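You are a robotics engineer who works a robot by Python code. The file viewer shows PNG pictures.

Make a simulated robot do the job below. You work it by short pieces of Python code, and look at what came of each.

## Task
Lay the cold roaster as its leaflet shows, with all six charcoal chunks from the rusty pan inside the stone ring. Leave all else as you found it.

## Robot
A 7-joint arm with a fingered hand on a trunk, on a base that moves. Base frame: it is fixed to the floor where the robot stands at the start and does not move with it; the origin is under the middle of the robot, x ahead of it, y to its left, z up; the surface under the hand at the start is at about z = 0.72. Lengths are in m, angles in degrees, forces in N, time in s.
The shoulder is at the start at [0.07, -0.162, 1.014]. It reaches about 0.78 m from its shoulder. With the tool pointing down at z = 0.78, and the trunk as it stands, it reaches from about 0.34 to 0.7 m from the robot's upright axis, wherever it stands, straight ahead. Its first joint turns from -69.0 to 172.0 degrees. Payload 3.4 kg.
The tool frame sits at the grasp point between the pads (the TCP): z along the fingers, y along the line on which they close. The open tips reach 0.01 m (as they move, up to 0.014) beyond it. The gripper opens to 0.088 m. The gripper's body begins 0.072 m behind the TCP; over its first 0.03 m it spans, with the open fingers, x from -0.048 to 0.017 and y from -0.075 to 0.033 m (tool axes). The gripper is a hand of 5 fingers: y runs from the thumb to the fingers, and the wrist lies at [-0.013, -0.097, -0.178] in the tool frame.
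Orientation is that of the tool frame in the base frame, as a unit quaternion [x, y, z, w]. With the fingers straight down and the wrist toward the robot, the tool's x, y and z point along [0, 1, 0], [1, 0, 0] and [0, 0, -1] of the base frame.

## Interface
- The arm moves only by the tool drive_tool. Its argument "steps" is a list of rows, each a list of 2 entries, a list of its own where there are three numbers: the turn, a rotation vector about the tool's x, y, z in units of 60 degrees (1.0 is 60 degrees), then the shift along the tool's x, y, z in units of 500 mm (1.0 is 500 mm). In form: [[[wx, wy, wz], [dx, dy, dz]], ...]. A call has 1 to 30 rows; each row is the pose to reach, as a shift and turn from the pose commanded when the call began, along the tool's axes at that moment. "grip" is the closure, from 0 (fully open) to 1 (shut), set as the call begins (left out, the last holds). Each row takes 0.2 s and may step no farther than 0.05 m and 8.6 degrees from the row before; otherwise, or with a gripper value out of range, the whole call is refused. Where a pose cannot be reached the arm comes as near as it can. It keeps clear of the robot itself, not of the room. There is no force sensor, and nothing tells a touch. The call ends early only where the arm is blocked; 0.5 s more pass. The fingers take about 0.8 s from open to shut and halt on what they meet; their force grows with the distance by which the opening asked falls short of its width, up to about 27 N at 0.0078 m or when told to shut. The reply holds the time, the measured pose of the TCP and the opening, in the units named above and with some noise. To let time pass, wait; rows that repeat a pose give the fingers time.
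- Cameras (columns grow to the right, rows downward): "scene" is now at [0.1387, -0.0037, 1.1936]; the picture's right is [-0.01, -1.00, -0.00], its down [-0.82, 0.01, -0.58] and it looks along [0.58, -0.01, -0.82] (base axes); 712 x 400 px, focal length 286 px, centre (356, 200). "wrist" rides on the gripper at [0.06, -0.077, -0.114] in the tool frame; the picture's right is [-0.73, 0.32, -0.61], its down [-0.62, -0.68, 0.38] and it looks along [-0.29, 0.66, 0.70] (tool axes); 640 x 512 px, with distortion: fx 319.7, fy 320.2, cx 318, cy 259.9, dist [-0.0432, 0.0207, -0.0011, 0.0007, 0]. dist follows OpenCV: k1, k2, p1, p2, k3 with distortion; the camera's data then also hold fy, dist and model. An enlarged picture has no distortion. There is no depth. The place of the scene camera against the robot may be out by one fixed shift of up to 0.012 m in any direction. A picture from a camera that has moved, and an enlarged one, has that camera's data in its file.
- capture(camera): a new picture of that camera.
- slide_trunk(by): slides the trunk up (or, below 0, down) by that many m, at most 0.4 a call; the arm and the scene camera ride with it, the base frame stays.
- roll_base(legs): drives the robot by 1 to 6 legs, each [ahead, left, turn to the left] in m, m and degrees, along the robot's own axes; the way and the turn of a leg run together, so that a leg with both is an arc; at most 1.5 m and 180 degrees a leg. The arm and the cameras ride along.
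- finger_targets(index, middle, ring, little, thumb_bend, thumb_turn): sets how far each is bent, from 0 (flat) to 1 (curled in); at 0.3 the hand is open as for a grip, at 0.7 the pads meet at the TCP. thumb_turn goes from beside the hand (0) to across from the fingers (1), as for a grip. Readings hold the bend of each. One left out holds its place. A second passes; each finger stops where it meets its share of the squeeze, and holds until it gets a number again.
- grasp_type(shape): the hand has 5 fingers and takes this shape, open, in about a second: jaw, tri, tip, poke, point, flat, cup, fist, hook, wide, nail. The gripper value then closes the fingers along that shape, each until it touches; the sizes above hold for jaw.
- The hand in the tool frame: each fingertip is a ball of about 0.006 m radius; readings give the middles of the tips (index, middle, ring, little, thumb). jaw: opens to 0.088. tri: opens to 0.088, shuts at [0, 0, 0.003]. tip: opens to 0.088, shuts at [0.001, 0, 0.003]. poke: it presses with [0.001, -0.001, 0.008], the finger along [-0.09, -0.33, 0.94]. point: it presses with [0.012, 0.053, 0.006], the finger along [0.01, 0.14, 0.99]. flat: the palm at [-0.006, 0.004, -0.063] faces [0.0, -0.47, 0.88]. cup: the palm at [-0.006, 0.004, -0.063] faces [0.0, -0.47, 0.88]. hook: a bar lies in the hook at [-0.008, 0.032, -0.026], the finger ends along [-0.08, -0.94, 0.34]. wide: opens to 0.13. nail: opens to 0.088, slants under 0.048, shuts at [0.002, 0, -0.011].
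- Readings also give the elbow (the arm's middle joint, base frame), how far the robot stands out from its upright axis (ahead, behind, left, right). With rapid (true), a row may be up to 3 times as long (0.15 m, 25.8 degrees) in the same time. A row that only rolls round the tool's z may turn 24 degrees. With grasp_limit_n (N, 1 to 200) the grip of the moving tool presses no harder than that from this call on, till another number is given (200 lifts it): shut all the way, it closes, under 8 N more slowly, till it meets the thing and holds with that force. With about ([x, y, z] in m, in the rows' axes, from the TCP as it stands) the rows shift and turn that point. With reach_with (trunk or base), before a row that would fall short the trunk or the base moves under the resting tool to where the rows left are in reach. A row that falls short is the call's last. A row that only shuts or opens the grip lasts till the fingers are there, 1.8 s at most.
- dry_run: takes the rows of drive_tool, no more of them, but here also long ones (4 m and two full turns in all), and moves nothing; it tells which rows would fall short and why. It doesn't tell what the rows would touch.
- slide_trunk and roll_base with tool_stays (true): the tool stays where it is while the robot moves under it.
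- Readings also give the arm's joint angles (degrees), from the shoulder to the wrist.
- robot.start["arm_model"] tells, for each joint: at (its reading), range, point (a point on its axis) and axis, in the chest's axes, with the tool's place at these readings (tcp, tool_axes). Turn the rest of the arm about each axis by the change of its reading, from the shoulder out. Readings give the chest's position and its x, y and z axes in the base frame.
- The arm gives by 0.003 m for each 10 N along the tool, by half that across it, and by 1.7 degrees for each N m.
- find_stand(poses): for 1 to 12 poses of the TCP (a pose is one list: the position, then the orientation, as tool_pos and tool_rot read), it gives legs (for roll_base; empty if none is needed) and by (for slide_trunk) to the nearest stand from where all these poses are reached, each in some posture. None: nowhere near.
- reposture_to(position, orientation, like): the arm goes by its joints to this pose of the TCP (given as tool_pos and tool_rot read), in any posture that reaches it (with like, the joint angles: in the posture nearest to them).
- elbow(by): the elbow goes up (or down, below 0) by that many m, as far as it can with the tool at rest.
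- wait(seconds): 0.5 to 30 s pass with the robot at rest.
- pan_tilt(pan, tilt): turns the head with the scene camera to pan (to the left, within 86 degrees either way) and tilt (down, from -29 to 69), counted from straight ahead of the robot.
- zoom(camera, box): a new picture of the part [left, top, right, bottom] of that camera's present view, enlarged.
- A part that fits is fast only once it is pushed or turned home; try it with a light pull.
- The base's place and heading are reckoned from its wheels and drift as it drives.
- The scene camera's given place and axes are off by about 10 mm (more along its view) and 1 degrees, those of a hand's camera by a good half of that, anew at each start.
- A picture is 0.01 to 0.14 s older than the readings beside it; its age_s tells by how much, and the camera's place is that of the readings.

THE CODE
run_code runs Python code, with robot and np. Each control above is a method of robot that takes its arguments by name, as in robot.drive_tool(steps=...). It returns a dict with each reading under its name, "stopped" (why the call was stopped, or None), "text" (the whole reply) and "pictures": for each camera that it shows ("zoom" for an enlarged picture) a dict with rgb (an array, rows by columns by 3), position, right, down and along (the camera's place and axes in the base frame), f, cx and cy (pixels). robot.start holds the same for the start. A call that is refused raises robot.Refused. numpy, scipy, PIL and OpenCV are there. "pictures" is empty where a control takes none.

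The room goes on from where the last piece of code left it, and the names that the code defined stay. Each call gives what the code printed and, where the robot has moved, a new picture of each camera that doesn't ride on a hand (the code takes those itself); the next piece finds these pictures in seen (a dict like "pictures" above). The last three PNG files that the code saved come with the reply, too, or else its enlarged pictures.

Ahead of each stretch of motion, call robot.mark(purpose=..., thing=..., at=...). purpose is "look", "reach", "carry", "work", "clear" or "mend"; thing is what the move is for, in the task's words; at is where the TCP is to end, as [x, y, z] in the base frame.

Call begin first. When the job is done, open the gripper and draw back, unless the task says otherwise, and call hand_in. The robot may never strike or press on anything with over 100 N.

Request:
begin()

```text
The code runs in /workdir/runs/start0.
time: 0.0
tool_pos: [0.4823, -0.2593, 0.959]
tool_rot: [0.707, 0.708, 0.0, -0.001]
grip_width: 0.0877
shape: jaw
bend: [0.3, 0.3, 0.3, 0.3, 0.3, 0.97]
fingertips: [[0.0054, 0.0489, 0.0027], [-0.0092, 0.051, 0.0029], [-0.0231, 0.0502, 0.0008], [-0.0357, 0.0475, -0.0156], [-0.0004, -0.0501, 0.0012]]
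joint angles: [107.5, 68.7, -85.3, 115.3, 77.7, -80.9, 47.3]
elbow: [0.2013, -0.4366, 1.058]
trunk travel left (down, up): [-0.5, 0.44]
robot x, y, heading: [0.0018, -0.0013, -0.2]
stands out: [0.547, 0.261, 0.261, 0.507]
chest position: [0.0001, -0.0009, 1.0127]
chest axes: [[1.0, 0.0, -0.0005], [0.0, 1.0, 0.0021], [0.0005, -0.0021, 1.0]]
head pan, tilt: [-0.8, 54.7]
at 0 s; pictures: scene
```

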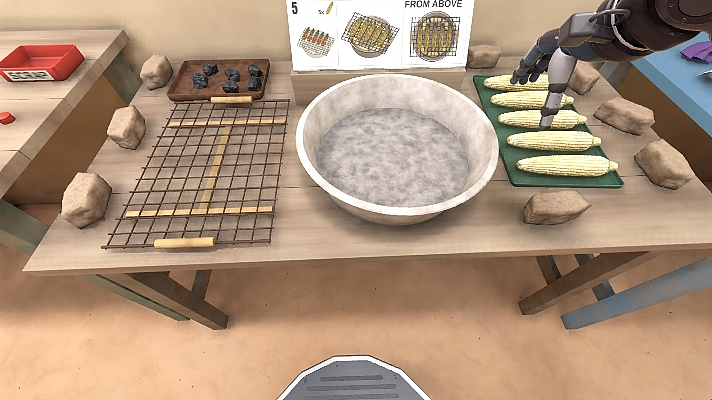

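```python
print(robot.start.keys())
print(robot.start['arm_model'])
print({k:v for k,v in robot.start['pictures']['scene'].items() if k!='rgb'})
from PIL import Image
Image.fromarray(robot.start['pictures']['scene']['rgb']).save('s0.png')
S0=robot.start['pictures']['scene']
robot.mark(purpose='look',thing='leaflet',at=[0.4823,-0.2593,0.959])
r=robot.pan_tilt(pan=0,tilt=30)
print(r['text'])
```

```text
dict_keys(['stopped', 'text', 'time', 'tool_pos', 'tool_rot', 'grip_width', 'shape', 'bend', 'fingertips', 'joint angles', 'elbow', 'trunk travel left (down, up)', 'robot x, y, heading', 'stands out', 'chest position', 'chest axes', 'head pan, tilt', 'pictures', 'arm_model'])
{'at': [107.54, 68.7, -85.35, 115.34, 77.73, -80.91, 47.27], 'range': [[-66.0, 170.0], [-23.0, 147.0], [-147.0, 147.0], [2.0, 144.0], [-164.0, 164.0], [-81.0, 81.0], [-172.0, 172.0]], 'point': [[0.0695, -0.093, 0.0002], [0.0695, -0.1595, 0.0004], [0.1016, -0.2459, 0.0107], [0.201, -0.437, 0.045], [0.2731, -0.3958, 0.0752], [0.3849, -0.2669, 0.124], [0.418, -0.267, 0.0801]], 'axis': [[0.0, -1.0, 0.0021], [0.3019, -0.002, -0.9533], [0.3463, -0.9315, 0.1116], [-0.3729, -0.0275, 0.9274], [0.6298, 0.7265, 0.2748], [0.5865, -0.6768, 0.4449], [0.6023, -0.0028, -0.7982]], 'slides': [False, False, False, False, False, False, False], 'tcp': [0.4819, -0.2549, -0.0538], 'tool_axes': [[-0.0003, 1.0, -0.0037], [1.0, 0.0003, 0.0007], [0.0007, -0.0037, -1.0]]}
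{'position': array([ 0.1387, -0.0037,  1.1936]), 'right': array([-0.0137, -0.9999, -0.0021]), 'down': array([-0.816 ,  0.0124, -0.5779]), 'along': array([ 0.5779, -0.0062, -0.8161]), 'f': 286.2, 'cx': 356.0, 'cy': 200.0, 'age_s': 0.046}
time: 1.3
tool_pos: [0.4823, -0.2595, 0.959]
tool_rot: [0.707, 0.708, 0.0, -0.002]
grip_width: 0.0877
shape: jaw
bend: [0.3, 0.3, 0.3, 0.3, 0.3, 0.97]
fingertips: [[0.0054, 0.0489, 0.0027], [-0.0092, 0.051, 0.0029], [-0.0231, 0.0502, 0.0008], [-0.0357, 0.0475, -0.0156], [-0.0004, -0.0501, 0.0012]]
joint angles: [107.5, 68.7, -85.3, 115.3, 77.8, -80.9, 47.2]
elbow: [0.2013, -0.4388, 1.0585]
trunk travel left (down, up): [-0.5, 0.44]
robot x, y, heading: [0.0018, -0.0013, -0.2]
stands out: [0.547, 0.261, 0.261, 0.507]
chest position: [0.0001, -0.0009, 1.0127]
chest axes: [[1.0, 0.0, -0.0005], [0.0, 1.0, 0.0021], [0.0005, -0.0021, 1.0]]
head pan, tilt: [0.0, 30.1]
at 1 s; pictures: scene, s0.png
```

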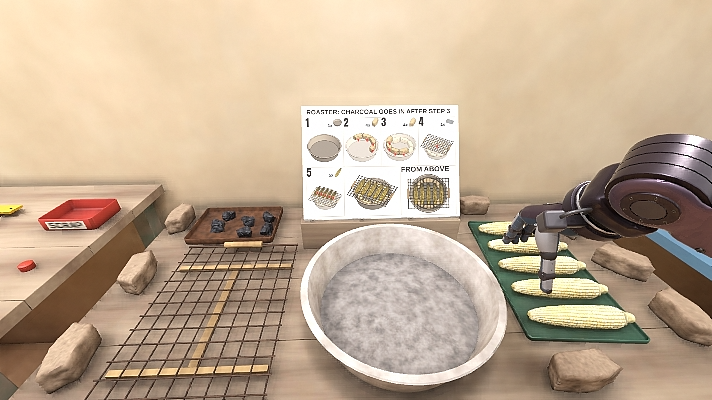

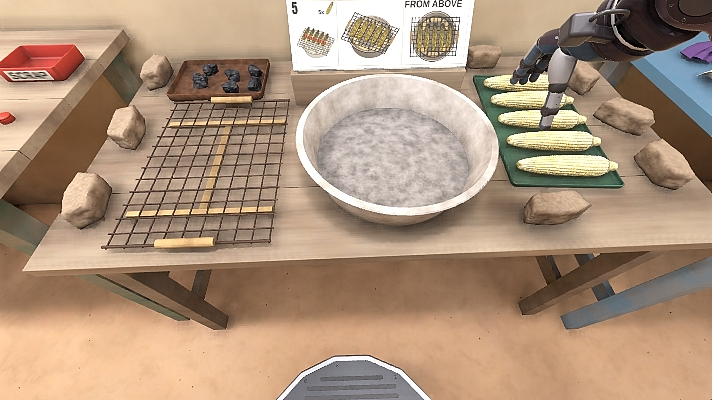

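```python
S1=seen['scene']
for i,b in enumerate([[295,100,465,225],[300,112,385,168],[380,112,465,168]]):
    z=robot.zoom(camera='scene',box=b)['pictures']['zoom']
    print(z['rgb'].shape)
    Image.fromarray(z['rgb']).save(f'z{i}.png')
```

```text
(400, 712, 3)
(400, 712, 3)
(400, 712, 3)
at 1 s; pictures: z0.png, z1.png, z2.png
```

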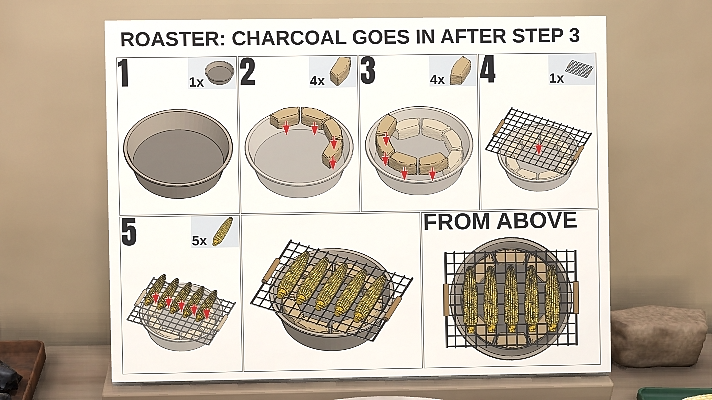

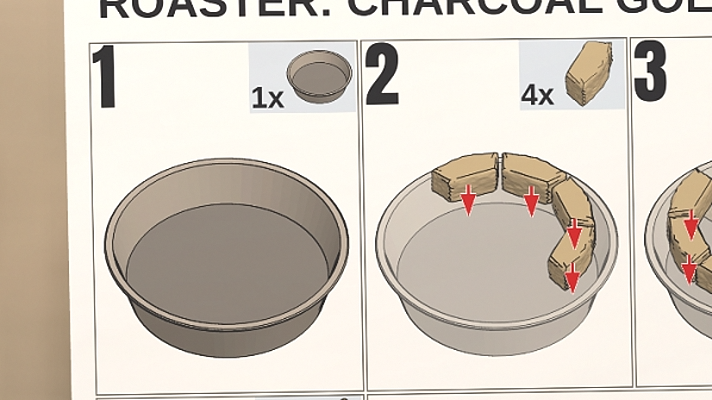

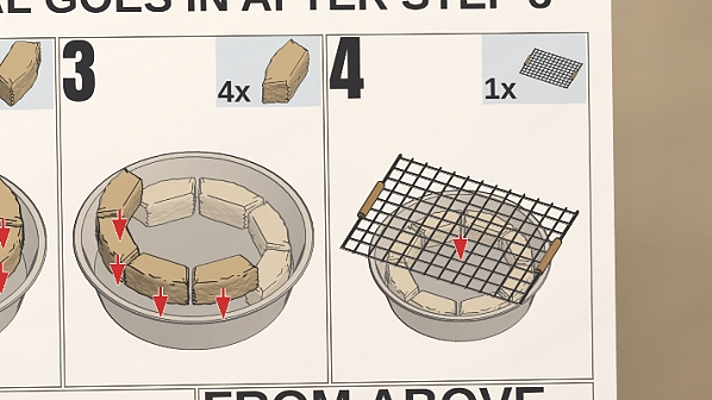

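```python
for i,b in enumerate([[300,165,385,220],[345,165,402,220],[398,165,462,220]]):
    z=robot.zoom(camera='scene',box=b)['pictures']['zoom']
    Image.fromarray(z['rgb']).resize((1424,800),Image.LANCZOS).save(f'z{i}.png')
```

```text
at 1 s; pictures: z0.png, z1.png, z2.png
```

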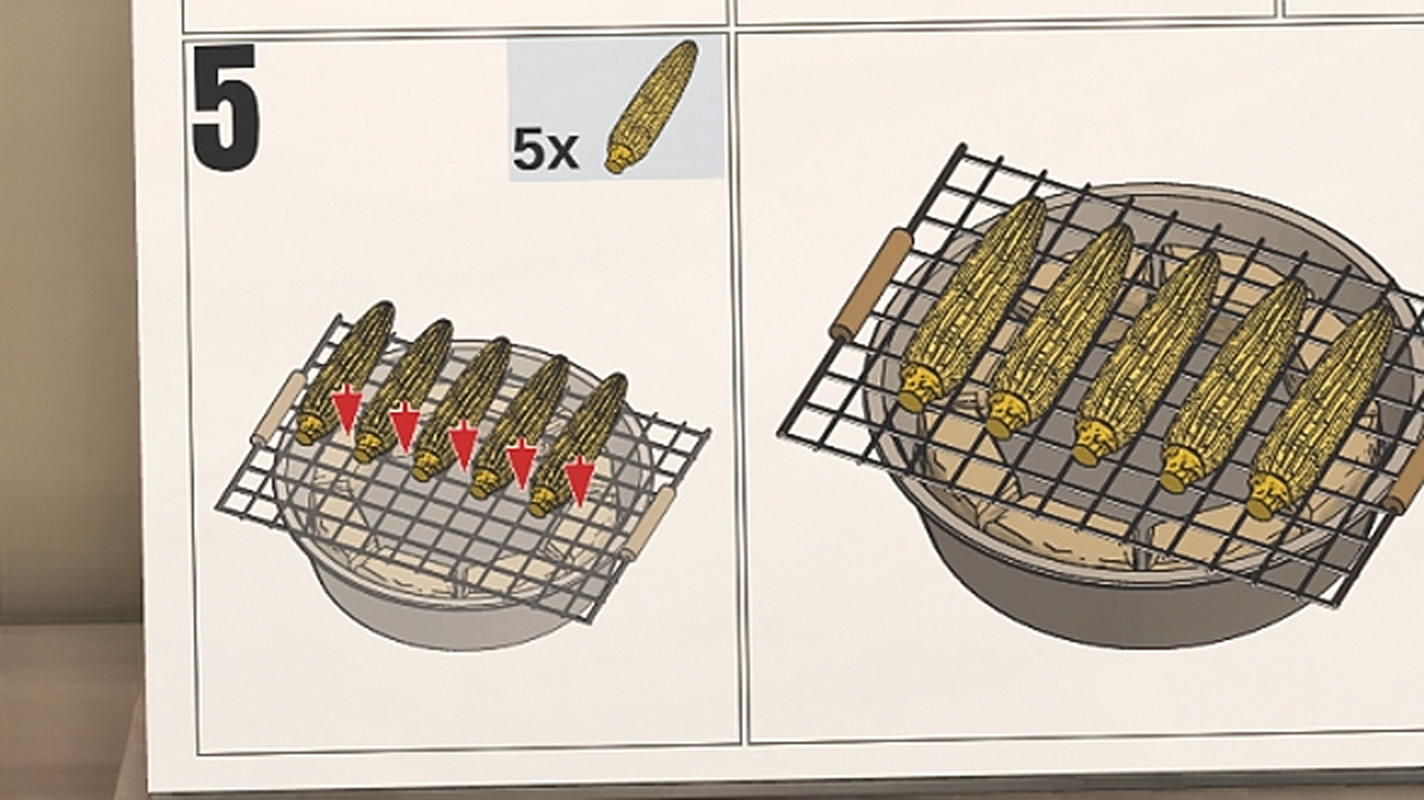

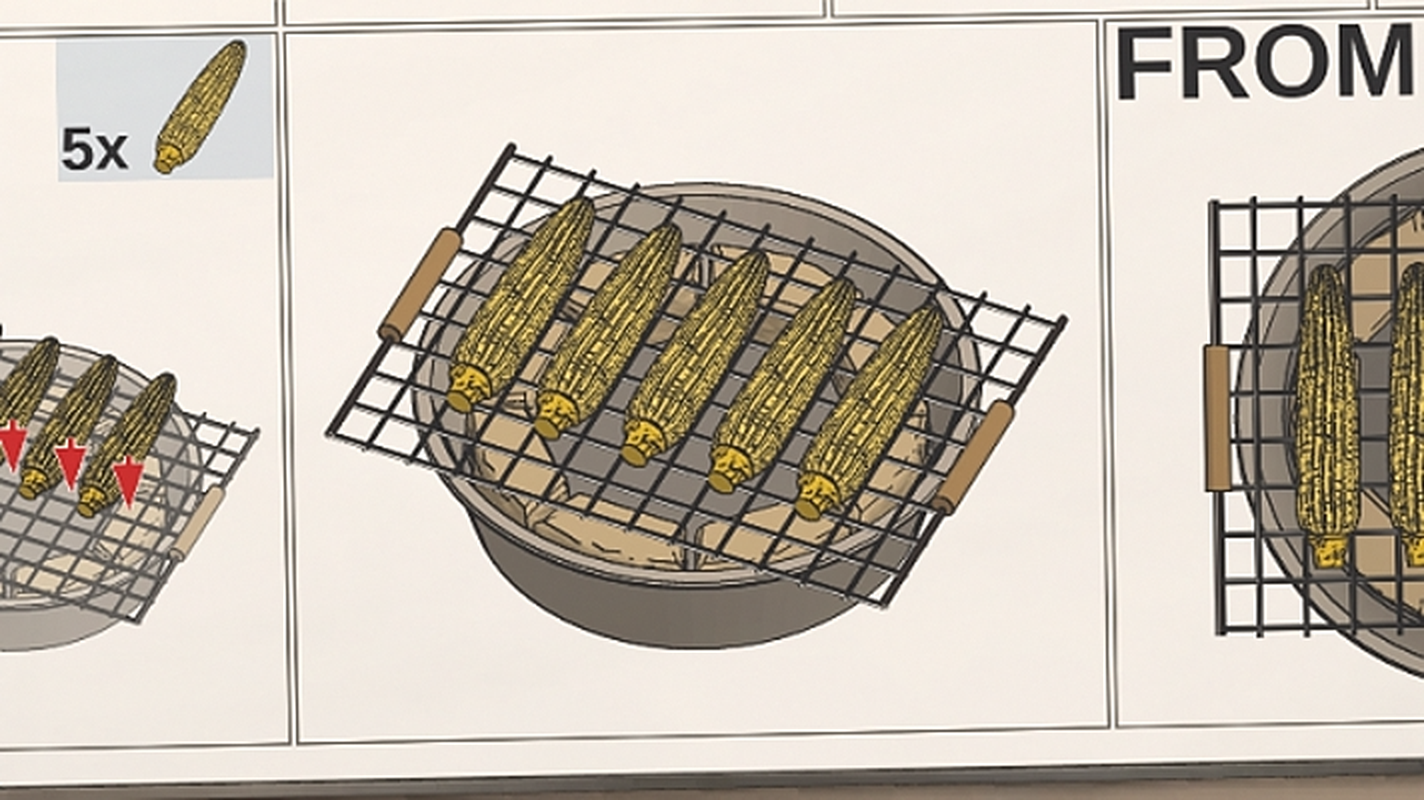

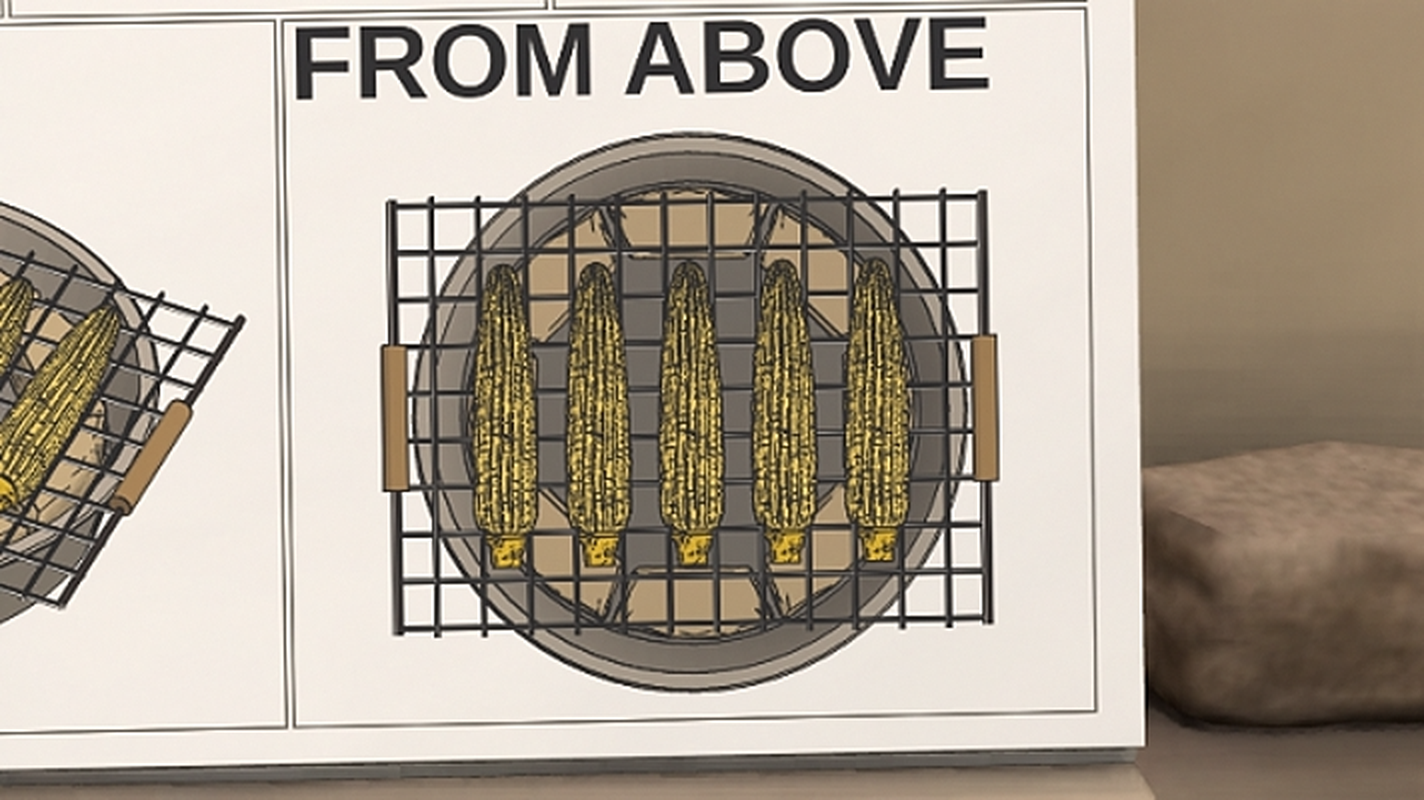

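```python
import cv2, json
from scipy.spatial.transform import Rotation as Rot
from PIL import ImageDraw
def ray(p,u,v):
    if 'dist' in p and p.get('dist') is not None and np.any(np.array(p['dist'])!=0):
        K=np.array([[p['f'],0,p['cx']],[0,p.get('fy',p['f']),p['cy']],[0,0,1.]])
        x,y=cv2.undistortPoints(np.array([[[u,v]]],float),K,np.array(p['dist'],float))[0,0]
    else:
        x=(u-p['cx'])/p['f']; y=(v-p['cy'])/p.get('fy',p['f'])
    d=np.array(p['along'])+x*np.array(p['right'])+y*np.array(p['down'])
    return d/np.linalg.norm(d)
def bp(p,u,v,z):
    d=ray(p,u,v); o=np.array(p['position']); return o+d*(z-o[2])/d[2]
def proj(p,P):
    P=np.atleast_2d(P)-np.array(p['position'])
    c=np.stack([P@np.array(p['right']),P@np.array(p['down']),P@np.array(p['along'])],1)
    if 'dist' in p and p.get('dist') is not None and np.any(np.array(p['dist'])!=0):
        K=np.array([[p['f'],0,p['cx']],[0,p.get('fy',p['f']),p['cy']],[0,0,1.]])
        return cv2.projectPoints(c.reshape(-1,1,3),np.zeros(3),np.zeros(3),K,np.array(p['dist'],float))[0].reshape(-1,2)
    return np.stack([p['cx']+p['f']*c[:,0]/c[:,2],p['cy']+p.get('fy',p['f'])*c[:,1]/c[:,2]],1)
def tri(obs):
    A=np.zeros((3,3));b=np.zeros(3)
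    for p,u,v in obs:
        d=ray(p,u,v);M=np.eye(3)-np.outer(d,d);A+=M;b+=M@np.array(p['position'])
    X=np.linalg.solve(A,b)
    return X,[np.round(proj(p,X)[0]-[u,v],1) for p,u,v in obs]
def save(p,name,s=1):
    im=Image.fromarray(p['rgb'] if isinstance(p,dict) else p)
    if s!=1: im=im.resize((int(im.width*s),int(im.height*s)),Image.LANCZOS)
    im.save(name)
def zoom(box,cam='scene'):
    return robot.zoom(camera=cam,box=[float(b) for b in box])['pictures']['zoom']
def meta(p): return {k:v for k,v in p.items() if k!='rgb'}
np.set_printoptions(precision=4,suppress=True,linewidth=150)
robot.mark(purpose='look',thing='stones',at=[0.4823,-0.2593,0.959])
r=robot.pan_tilt(pan=0,tilt=45)
S2=r['pictures']['scene']; print(meta(S2))
ZL=zoom([30,60,330,340]); ZM=zoom([270,100,520,300]); ZR=zoom([450,70,712,300])
print(meta(ZL))
save(ZL,'z0.png',2);save(ZM,'z1.png',2);save(ZR,'z2.png',2)
```

```text
Traceback (most recent call last):
  File "code4", line 38, in <module>
    S2=r['pictures']['scene']; print(meta(S2))
       ~~~~~~~~~~~~~^^^^^^^^^
KeyError: 'scene'
at 2 s; pictures: scene
```

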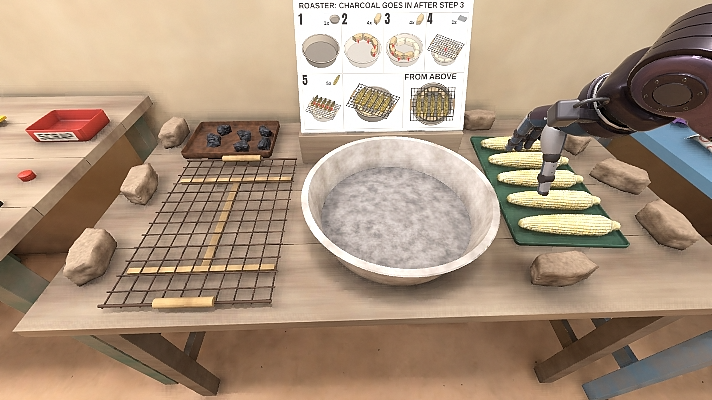

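```python
S2=seen['scene']; print(meta(S2))
ZL=zoom([30,90,330,330]); ZM=zoom([280,120,520,300]); ZR=zoom([450,90,712,300])
print(meta(ZL));print(meta(ZM));print(meta(ZR))
save(ZL,'z0.png',2);save(ZM,'z1.png',2);save(ZR,'z2.png',2)
```

```text
{'position': array([ 0.1511, -0.0026,  1.2095]), 'right': array([-0.0003, -1.    , -0.0021]), 'down': array([-0.7076,  0.0017, -0.7066]), 'along': array([ 0.7066,  0.0012, -0.7076]), 'f': 286.2, 'cx': 356.0, 'cy': 200.0, 'age_s': 0.05}
{'position': array([ 0.1511, -0.0026,  1.2095]), 'right': array([-0.0003, -1.    , -0.0021]), 'down': array([-0.7076,  0.0017, -0.7066]), 'along': array([ 0.7066,  0.0012, -0.7076]), 'f': 477.0, 'cx': 593.3, 'cy': 183.3, 'age_s': 0.05}
{'position': array([ 0.1511, -0.0026,  1.2095]), 'right': array([-0.0003, -1.    , -0.0021]), 'down': array([-0.7076,  0.0017, -0.7066]), 'along': array([ 0.7066,  0.0012, -0.7076]), 'f': 636.0, 'cx': 258.2, 'cy': 177.8, 'age_s': 0.05}
{'position': array([ 0.1511, -0.0026,  1.2095]), 'right': array([-0.0003, -1.    , -0.0021]), 'down': array([-0.7076,  0.0017, -0.7066]), 'along': array([ 0.7066,  0.0012, -0.7076]), 'f': 545.2, 'cx': 33.9, 'cy': 209.5, 'age_s': 0.05}
at 2 s; pictures: z0.png, z1.png, z2.png
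```

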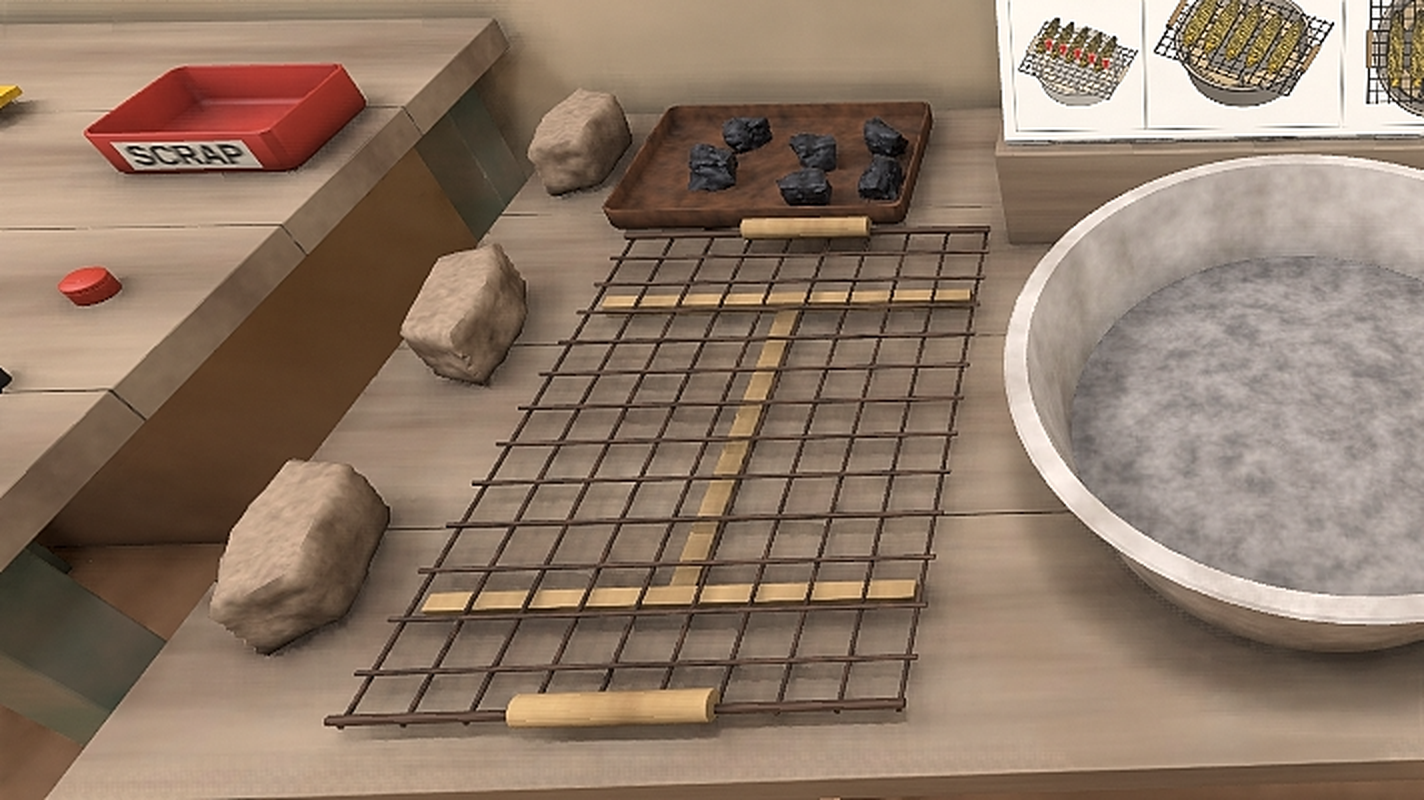

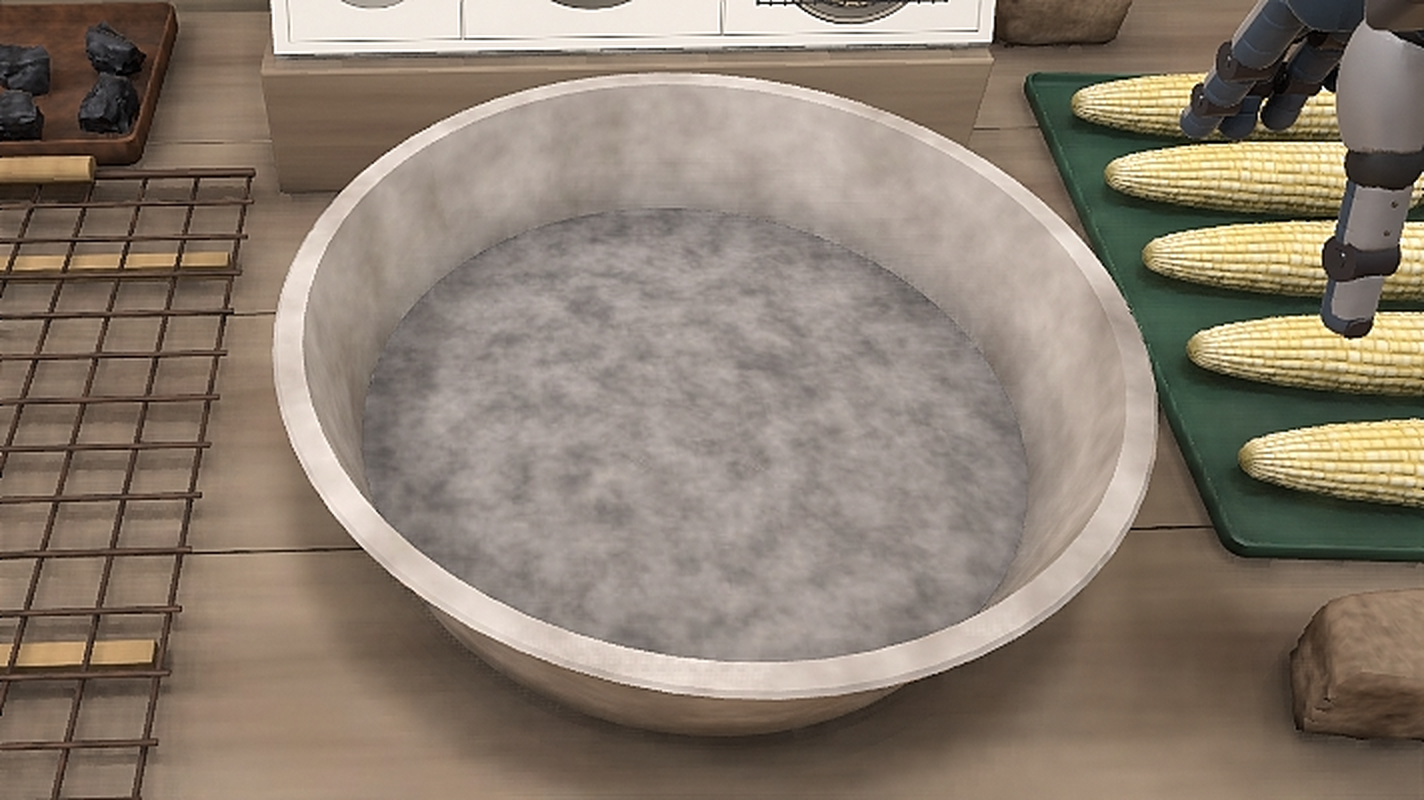

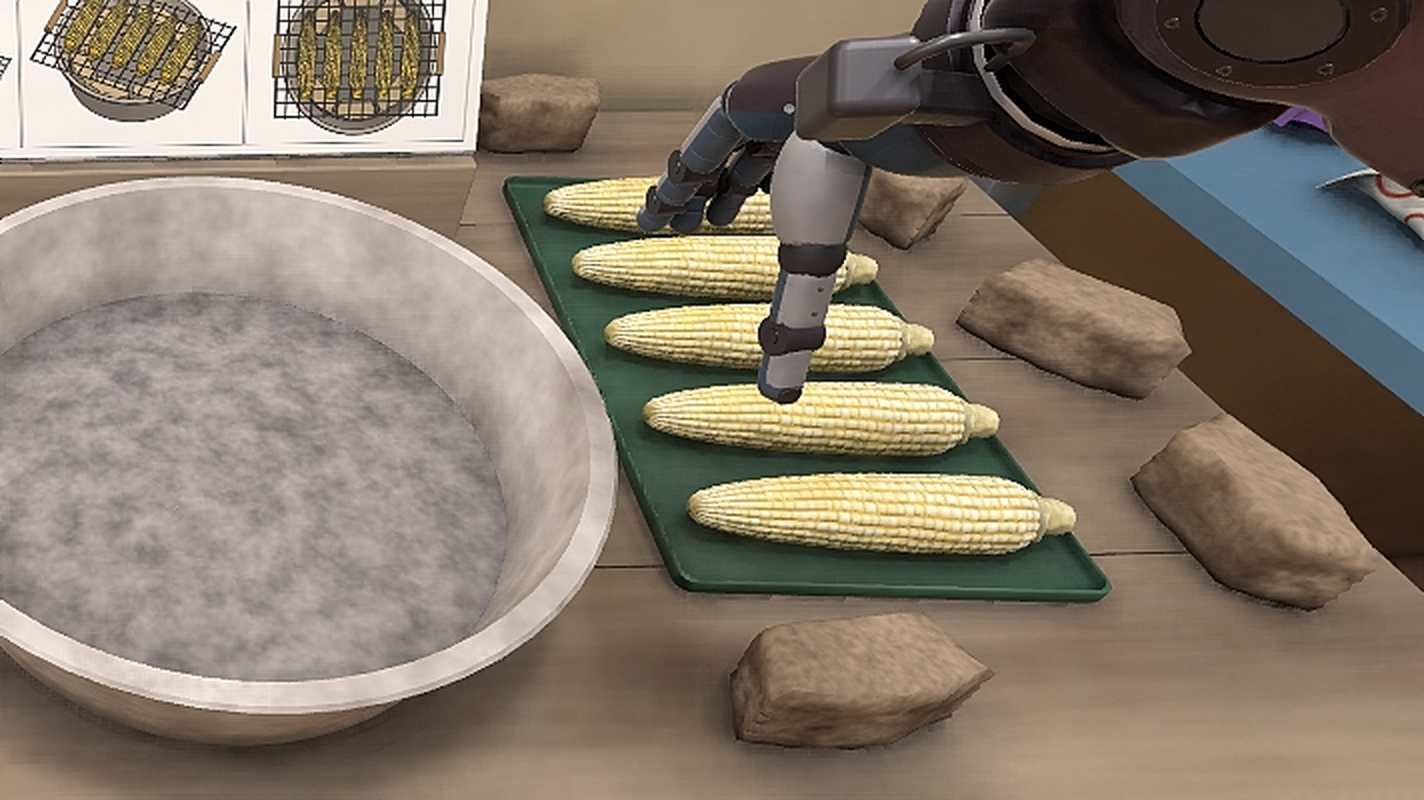

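```python
W0=robot.capture(camera='wrist')['pictures']['wrist']; print(meta(W0)); save(W0,'w.png',1.5)
for n,(u,v) in dict(L1=(88,258),L2=(139,186),L3=(173,134),R1=(563,269),R2=(668,226),R3=(620,177),R4=(577,143),R5=(478,120)).items():
    print(n,bp(S2,u,v,0.745))
print('grate',[bp(ZL,u/2,v/2,0.74) for u,v in [(326,720),(906,704),(988,229),(626,233)]])
print('table',[bp(S2,u,v,0.72) for u,v in [(15,331),(711,308),(160,146),(590,138)]])
print('cob',[bp(ZR,u/2,v/2,0.745) for u,v in [(688,508),(1077,516),(545,203)]])
from scipy.optimize import least_squares
def fitc(p,pts,z):
    P=np.array([bp(p,u,v,z)[:2] for u,v in pts])
    r=least_squares(lambda c:np.linalg.norm(P-c[:2],axis=1)-c[2],[*P.mean(0),0.1]);return r.x,np.abs(r.fun).max()
rim=np.array([(274,350),(300,240),(400,152),(500,101),(660,72),(800,86),(950,143),(1080,242),(1157,400),(1130,522),(1000,642),(740,696),(500,648),(360,545)])/2
bot=np.array([(364,420),(400,328),(500,243),(650,208),(800,233),(930,303),(1010,400),(1028,490),(990,600)])/2
for z in [0.80,0.81,0.82,0.83]: print(z,fitc(ZM,rim,z))
for z in [0.72,0.73,0.74,0.75]: print(z,fitc(ZM,bot,z))
```

```text
{'position': array([ 0.406 , -0.1988,  1.0718]), 'right': array([ 0.3244, -0.7268,  0.6054]), 'down': array([-0.6812, -0.6235, -0.3835]), 'along': array([ 0.6562, -0.288 , -0.6974]), 'f': 319.7, 'cx': 318.0, 'cy': 259.9, 'fy': 320.2, 'dist': array([-0.0432,  0.0207, -0.0011,  0.0007,  0.    ]), 'model': 'radial', 'age_s': 0.042}
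L1 [0.4595 0.5107 0.745 ]
L2 [0.664  0.5227 0.745 ]
L3 [0.8949 0.5448 0.745 ]
R1 [ 0.4341 -0.3838  0.745 ]
R2 [ 0.5363 -0.6559  0.745 ]
R3 [ 0.6942 -0.6582  0.745 ]
R4 [ 0.8434 -0.6328  0.745 ]
R5 [ 0.9731 -0.3894  0.745 ]
grate [array([0.3669, 0.4361, 0.74  ]), array([0.3751, 0.1426, 0.74  ]), array([0.7784, 0.1596, 0.74  ]), array([0.774 , 0.4524, 0.74  ])]
table [array([0.3334, 0.5654, 0.72  ]), array([ 0.3712, -0.6232,  0.72  ]), array([0.8692, 0.5834, 0.72  ]), array([ 0.9076, -0.7214,  0.72  ])]
cob [array([ 0.5442, -0.3465,  0.745 ]), array([ 0.538 , -0.5584,  0.745 ]), array([ 0.8428, -0.3594,  0.745 ])]
0.8 (array([ 0.5889, -0.0898,  0.2018]), np.float64(0.004439677507061479))
0.81 (array([ 0.5782, -0.0877,  0.1968]), np.float64(0.004331260475301885))
0.82 (array([ 0.5675, -0.0856,  0.1919]), np.float64(0.00422284344289392))
0.83 (array([ 0.5568, -0.0834,  0.187 ]), np.float64(0.004114426411511801))
0.72 (array([ 0.5965, -0.0916,  0.1692]), np.float64(0.0023529914178313516))
0.73 (array([ 0.5874, -0.0898,  0.1658]), np.float64(0.002304922135166809))
0.74 (array([ 0.5783, -0.088 ,  0.1623]), np.float64(0.0022568528510124586))
0.75 (array([ 0.5692, -0.0862,  0.1589]), np.float64(0.0022087835686913915))
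at 2 s; pictures: w.png
```

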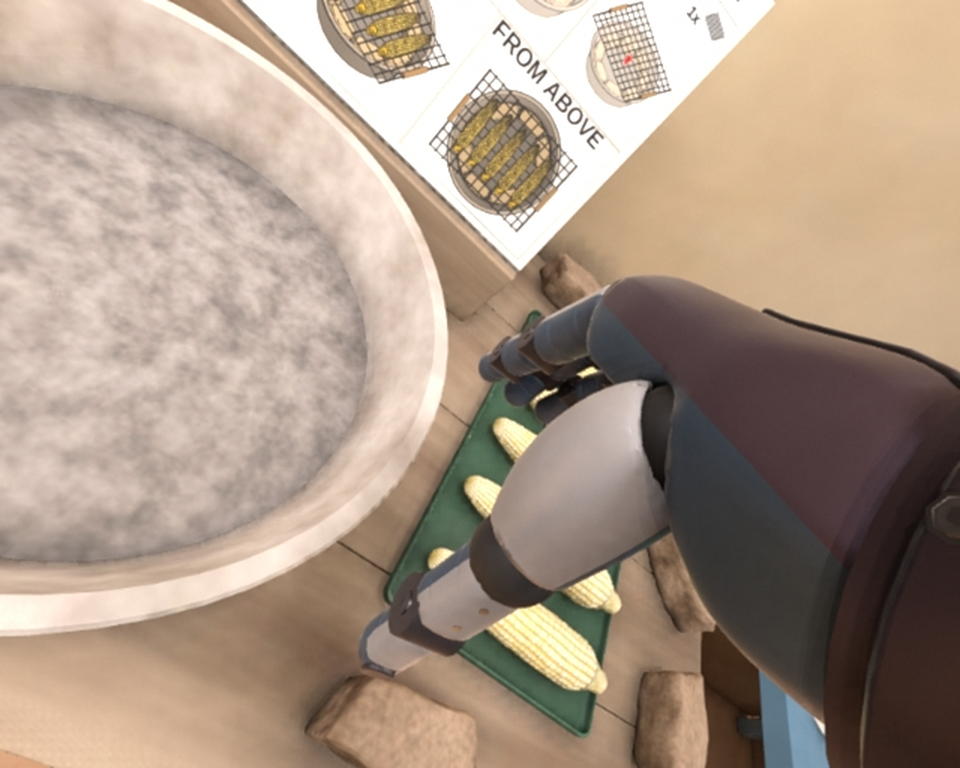

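```python
ST=dict(L1=(88,258),L2=(139,186),L3=(173,134),R1=(563,269),R2=(662,226),R3=(620,177),R4=(577,143),R5=(478,120))
ZS={}
for n,(u,v) in ST.items():
    ZS[n]=zoom([max(0,u-50),v-33,min(712,u+50),v+33])
def sheet(ps,name,cols=2):
    ims=[p['rgb'] if isinstance(p,dict) else p for p in ps]
    h=max(i.shape[0] for i in ims);w=max(i.shape[1] for i in ims)
    rows=(len(ims)+cols-1)//cols
    o=np.zeros((rows*h,cols*w,3),np.uint8)
    for k,i in enumerate(ims): o[(k//cols)*h:(k//cols)*h+i.shape[0],(k%cols)*w:(k%cols)*w+i.shape[1]]=i
    Image.fromarray(o).save(name)
sheet([ZS[k] for k in ['L1','L2','L3','R1']],'z0.png');sheet([ZS[k] for k in ['R2','R3','R4','R5']],'z1.png')
ZW=zoom([180,420,500,512],'wrist'); save(ZW,'z2.png',2);print(meta(ZW))
```

```text
{'position': array([ 0.406 , -0.1988,  1.0718]), 'right': array([ 0.3244, -0.7268,  0.6054]), 'down': array([-0.6812, -0.6235, -0.3835]), 'along': array([ 0.6562, -0.288 , -0.6974]), 'f': 624.4, 'cx': 276.4, 'cy': -9.2, 'age_s': 0.042}
at 2 s; pictures: z0.png, z1.png, z2.png
```

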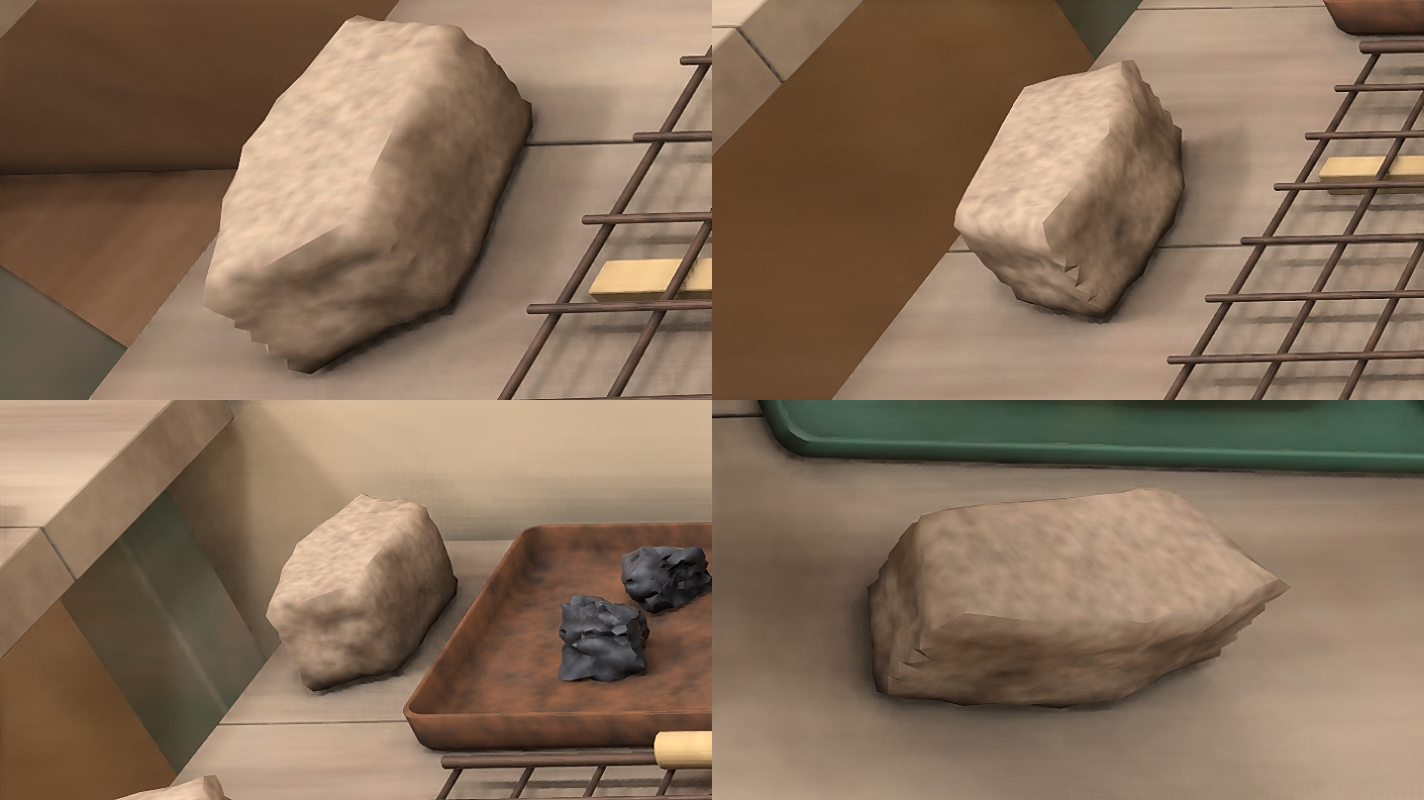

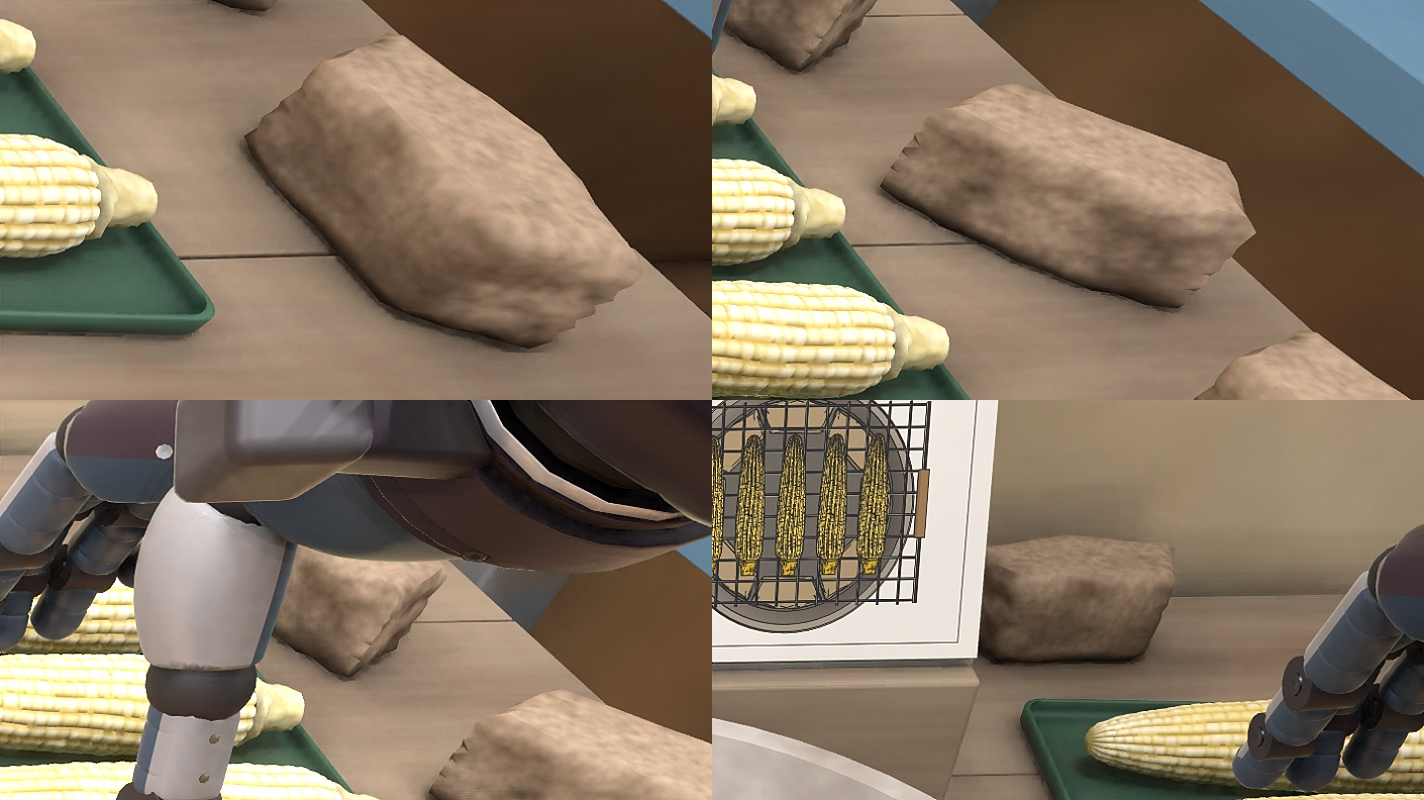

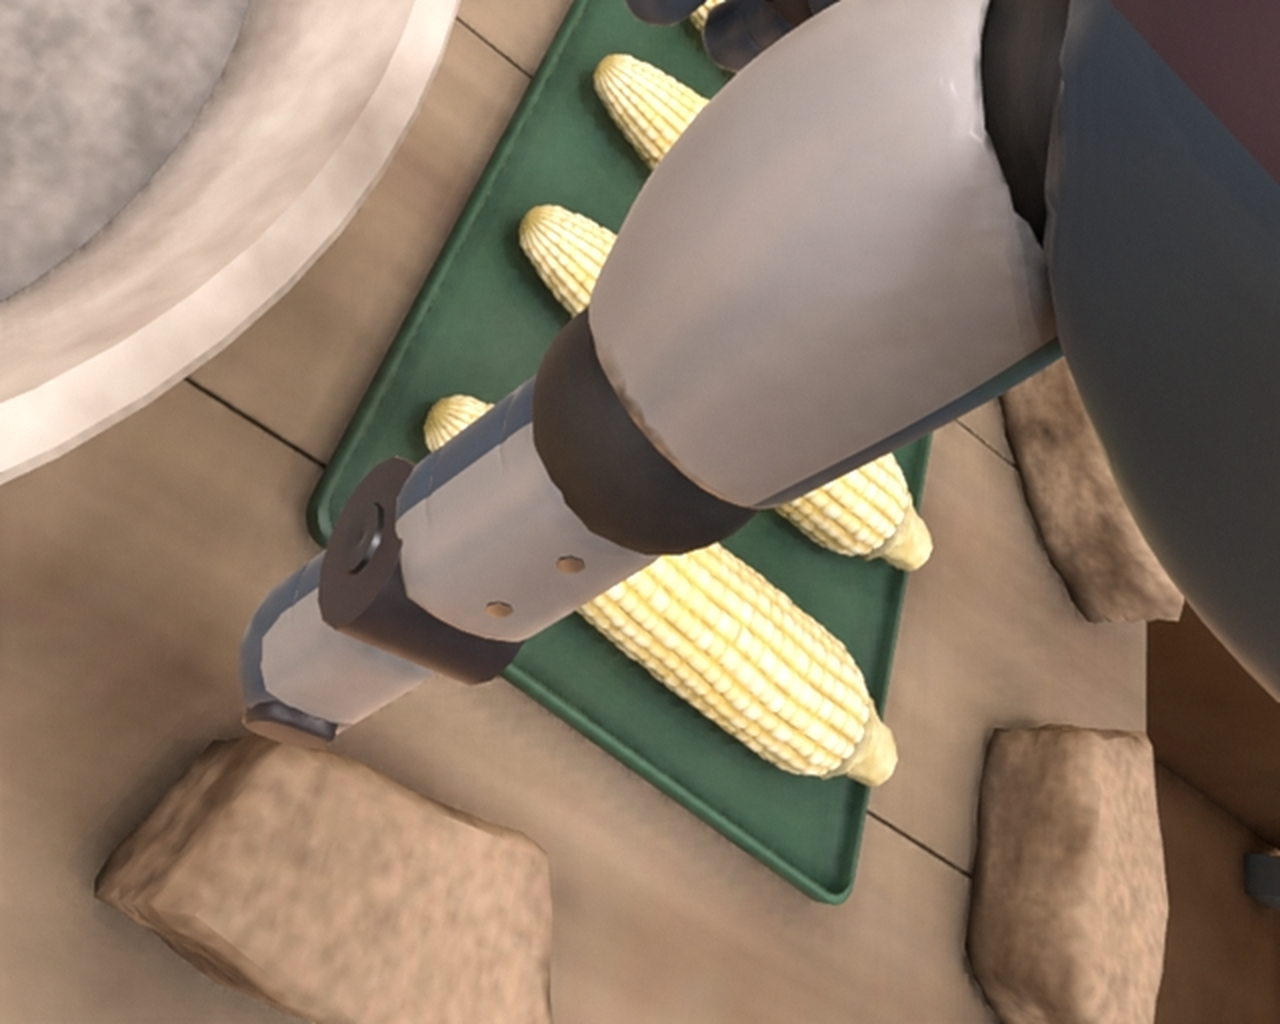

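```python
print(tri([(ZR,1075/2,516/2),(ZW,888/2,772/2)]))
print(tri([(ZR,996/2,422/2),(ZW,924/2,557/2)]))
print(tri([(ZS['R1'],885-712,695-400),(ZW,97/2,888/2)]))
print(tri([(ZS['R2'],247,138),(ZW,995/2,730/2)]))
print(tri([(ZS['R3'],1180-712,308),(ZW,1090/2,621/2)]))
AM=robot.start['arm_model']
JP=np.array(AM['point']);JA=np.array(AM['axis']);JA/=np.linalg.norm(JA,axis=1)[:,None];Q0=np.array(AM['at']);JR=np.array(AM['range'])
T0p=np.array(AM['tcp']);T0R=np.array(AM['tool_axes']).T
print(T0R)
def rotm(a,t):
    K=np.array([[0,-a[2],a[1]],[a[2],0,-a[0]],[-a[1],a[0],0]]);return np.eye(3)+np.sin(t)*K+(1-np.cos(t))*K@K
def fk(q,full=False):
    R=np.eye(3);t=np.zeros(3);pts=[];ax=[]
    for i in range(7):
        pts.append(R@JP[i]+t);ax.append(R@JA[i])
        Ri=rotm(JA[i],np.radians(q[i]-Q0[i]));t=t+R@(JP[i]-Ri@JP[i]);R=R@Ri
    if full: return R@T0p+t,R@T0R,np.array(pts),np.array(ax)
    return R@T0p+t,R@T0R
print(fk(Q0,True))
print(fk(np.zeros(7),True))
for pos in [[0.973,-0.39,0.75],[0.895,0.545,0.75],[0.84,-0.63,0.75],[0.434,-0.384,0.75],[0.46,0.51,0.75]]:
    print(pos,robot.find_stand(poses=[pos+[0.7071,0.7071,0,0]])['text'])
```

```text
(array([ 0.5334, -0.5537,  0.7527]), [array([ 4. , -1.3]), array([-5.5, -2.5])])
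(array([ 0.6058, -0.5551,  0.7531]), [array([ 4.7, -1.7]), array([-6.4, -2.5])])
(array([ 0.4202, -0.3396,  0.7113]), [array([9.5, 2. ]), array([-2.9, -4.7])])
(array([ 0.5749, -0.624 ,  0.737 ]), [array([12.6, -5.5]), array([-5.5, -1.7])])
(array([ 0.634 , -0.6664,  0.7451]), [array([11.1, -6.6]), array([-5.2, -0.8])])
[[-0.0003  1.      0.0007]
 [ 1.      0.0003 -0.0037]
 [-0.0037  0.0007 -1.    ]]
(array([ 0.4819, -0.2549, -0.0538]), array([[-0.0003,  1.    ,  0.0007],
       [ 1.    ,  0.0003, -0.0037],
       [-0.0037,  0.0007, -1.    ]]), array([[ 0.0695, -0.093 ,  0.0002],
       [ 0.0695, -0.1595,  0.0004],
       [ 0.1016, -0.2459,  0.0107],
       [ 0.201 , -0.437 ,  0.045 ],
       [ 0.2731, -0.3958,  0.0752],
       [ 0.3849, -0.2669,  0.124 ],
       [ 0.418 , -0.267 ,  0.0801]]), array([[ 0.    , -1.    ,  0.0021],
       [ 0.3019, -0.002 , -0.9533],
       [ 0.3463, -0.9315,  0.1116],
       [-0.3729, -0.0275,  0.9275],
       [ 0.6298,  0.7265,  0.2748],
       [ 0.5865, -0.6768,  0.4449],
       [ 0.6023, -0.0028, -0.7982]]))
(array([ 0.0403, -0.1486, -0.7701]), array([[-0.0001,  0.799 , -0.6014],
       [ 1.    , -0.0012, -0.0018],
       [-0.0022, -0.6014, -0.799 ]]), array([[ 0.0695, -0.093 ,  0.0002],
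       [ 0.0696, -0.1595,  0.0003],
       [ 0.0696, -0.1597, -0.0924],
       [ 0.0982, -0.1602, -0.3087],
       [ 0.0697, -0.1604, -0.3923],
       [ 0.0698, -0.1608, -0.5698],
       [ 0.0699, -0.1609, -0.6248]]), array([[ 0.    , -1.    ,  0.0021],
       [-1.    ,  0.    , -0.0006],
       [ 0.0005, -0.0021, -1.    ],
       [-0.    , -1.    ,  0.0021],
       [ 0.0005, -0.0022, -1.    ],
       [ 0.    , -1.    ,  0.0022],
       [ 0.0005, -0.0022, -1.    ]]))
[0.973, -0.39, 0.75] legs: [[0.375, -0.15, 0.0]]
by: 0.0
[0.895, 0.545, 0.75] legs: [[0.375, 0.975, 0.0], [0.0, 0.0, 15.0]]
by: 0.1
[0.84, -0.63, 0.75] legs: [[0.3, -0.225, 0.0]]
by: 0.0
[0.434, -0.384, 0.75] legs: []
by: 0.0
[0.46, 0.51, 0.75] legs: [[0.075, 0.3, 0.0]]
by: 0.0
at 2 s; pictures: scene
```

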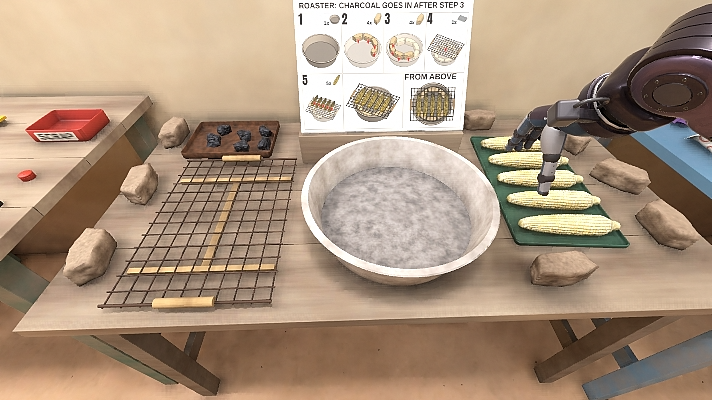

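```python
def rect(p,c,z,half=0.1,res=0.0005,grid=0.02,hy=None):
    # top view: up=+x, left=+y
    hy=hy or half
    n=int(round(2*half/res));m=int(round(2*hy/res))
    xs=c[0]+half-(np.arange(n)+0.5)*res; ys=c[1]+hy-(np.arange(m)+0.5)*res
    X,Y=np.meshgrid(xs,ys,indexing='ij')
    P=np.stack([X.ravel(),Y.ravel(),np.full(X.size,z)],1)
    D=P-np.array(p['position']); cz=D@np.array(p['along']); cz=np.where(cz<1e-3,1e-3,cz)
    x=D@np.array(p['right'])/cz; y=D@np.array(p['down'])/cz
    bad=(np.abs(x)>1.6)|(np.abs(y)>1.6)
    if p.get('dist') is not None:
        k1,k2,p1,p2,k3=p['dist'];r2=x*x+y*y;g=1+k1*r2+k2*r2*r2
        x,y=x*g+2*p1*x*y+p2*(r2+2*x*x),y*g+p1*(r2+2*y*y)+2*p2*x*y
    u=np.where(bad,-99,p['cx']+p['f']*x).reshape(n,m);v=(p['cy']+p.get('fy',p['f'])*y).reshape(n,m)
    im=cv2.remap(p['rgb'],u.astype(np.float32),v.astype(np.float32),cv2.INTER_CUBIC)
    if grid:
        ov=im.copy()
        for gx in np.arange(np.ceil((c[0]-half)/grid)*grid,c[0]+half,grid):
            r=int(round((c[0]+half-gx)/res-0.5));cv2.line(ov,(0,r),(m,r),(0,255,255),1)
        for gy in np.arange(np.ceil((c[1]-hy)/grid)*grid,c[1]+hy,grid):
            k=int(round((c[1]+hy-gy)/res-0.5));cv2.line(ov,(k,0),(k,n),(0,255,255),1)
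        im=cv2.addWeighted(ov,0.25,im,0.75,0)
        for gx in np.arange(np.ceil((c[0]-half)/grid)*grid,c[0]+half,grid):
            r=int(round((c[0]+half-gx)/res-0.5));cv2.putText(im,f'{gx:.2f}',(0,r+3),0,0.35,(255,255,0),1)
        for gy in np.arange(np.ceil((c[1]-hy)/grid)*grid,c[1]+hy,grid):
            k=int(round((c[1]+hy-gy)/res-0.5));cv2.putText(im,f'{gy:.2f}',(k-16,10),0,0.33,(255,255,0),1)
    return im
SP={n:bp(S2,u,v,0.745) for n,(u,v) in ST.items()}
sheet([rect(ZS[n],SP[n]*0.97,0.77) for n in SP],'z0.png',4)
sheet([rect(ZS[n],SP[n],0.72) for n in SP],'z1.png',4)
print('legs',bp(S0,228,328,0),bp(S0,520,312,0),bp(S0,565,328,0),bp(S0,178,320,0))
```

```text
legs [0.3823 0.4927 0.    ] [ 0.4255 -0.6607  0.    ] [ 0.3638 -0.8143  0.    ] [0.4145 0.6974 0.    ]
at 2 s; pictures: z0.png, z1.png
```

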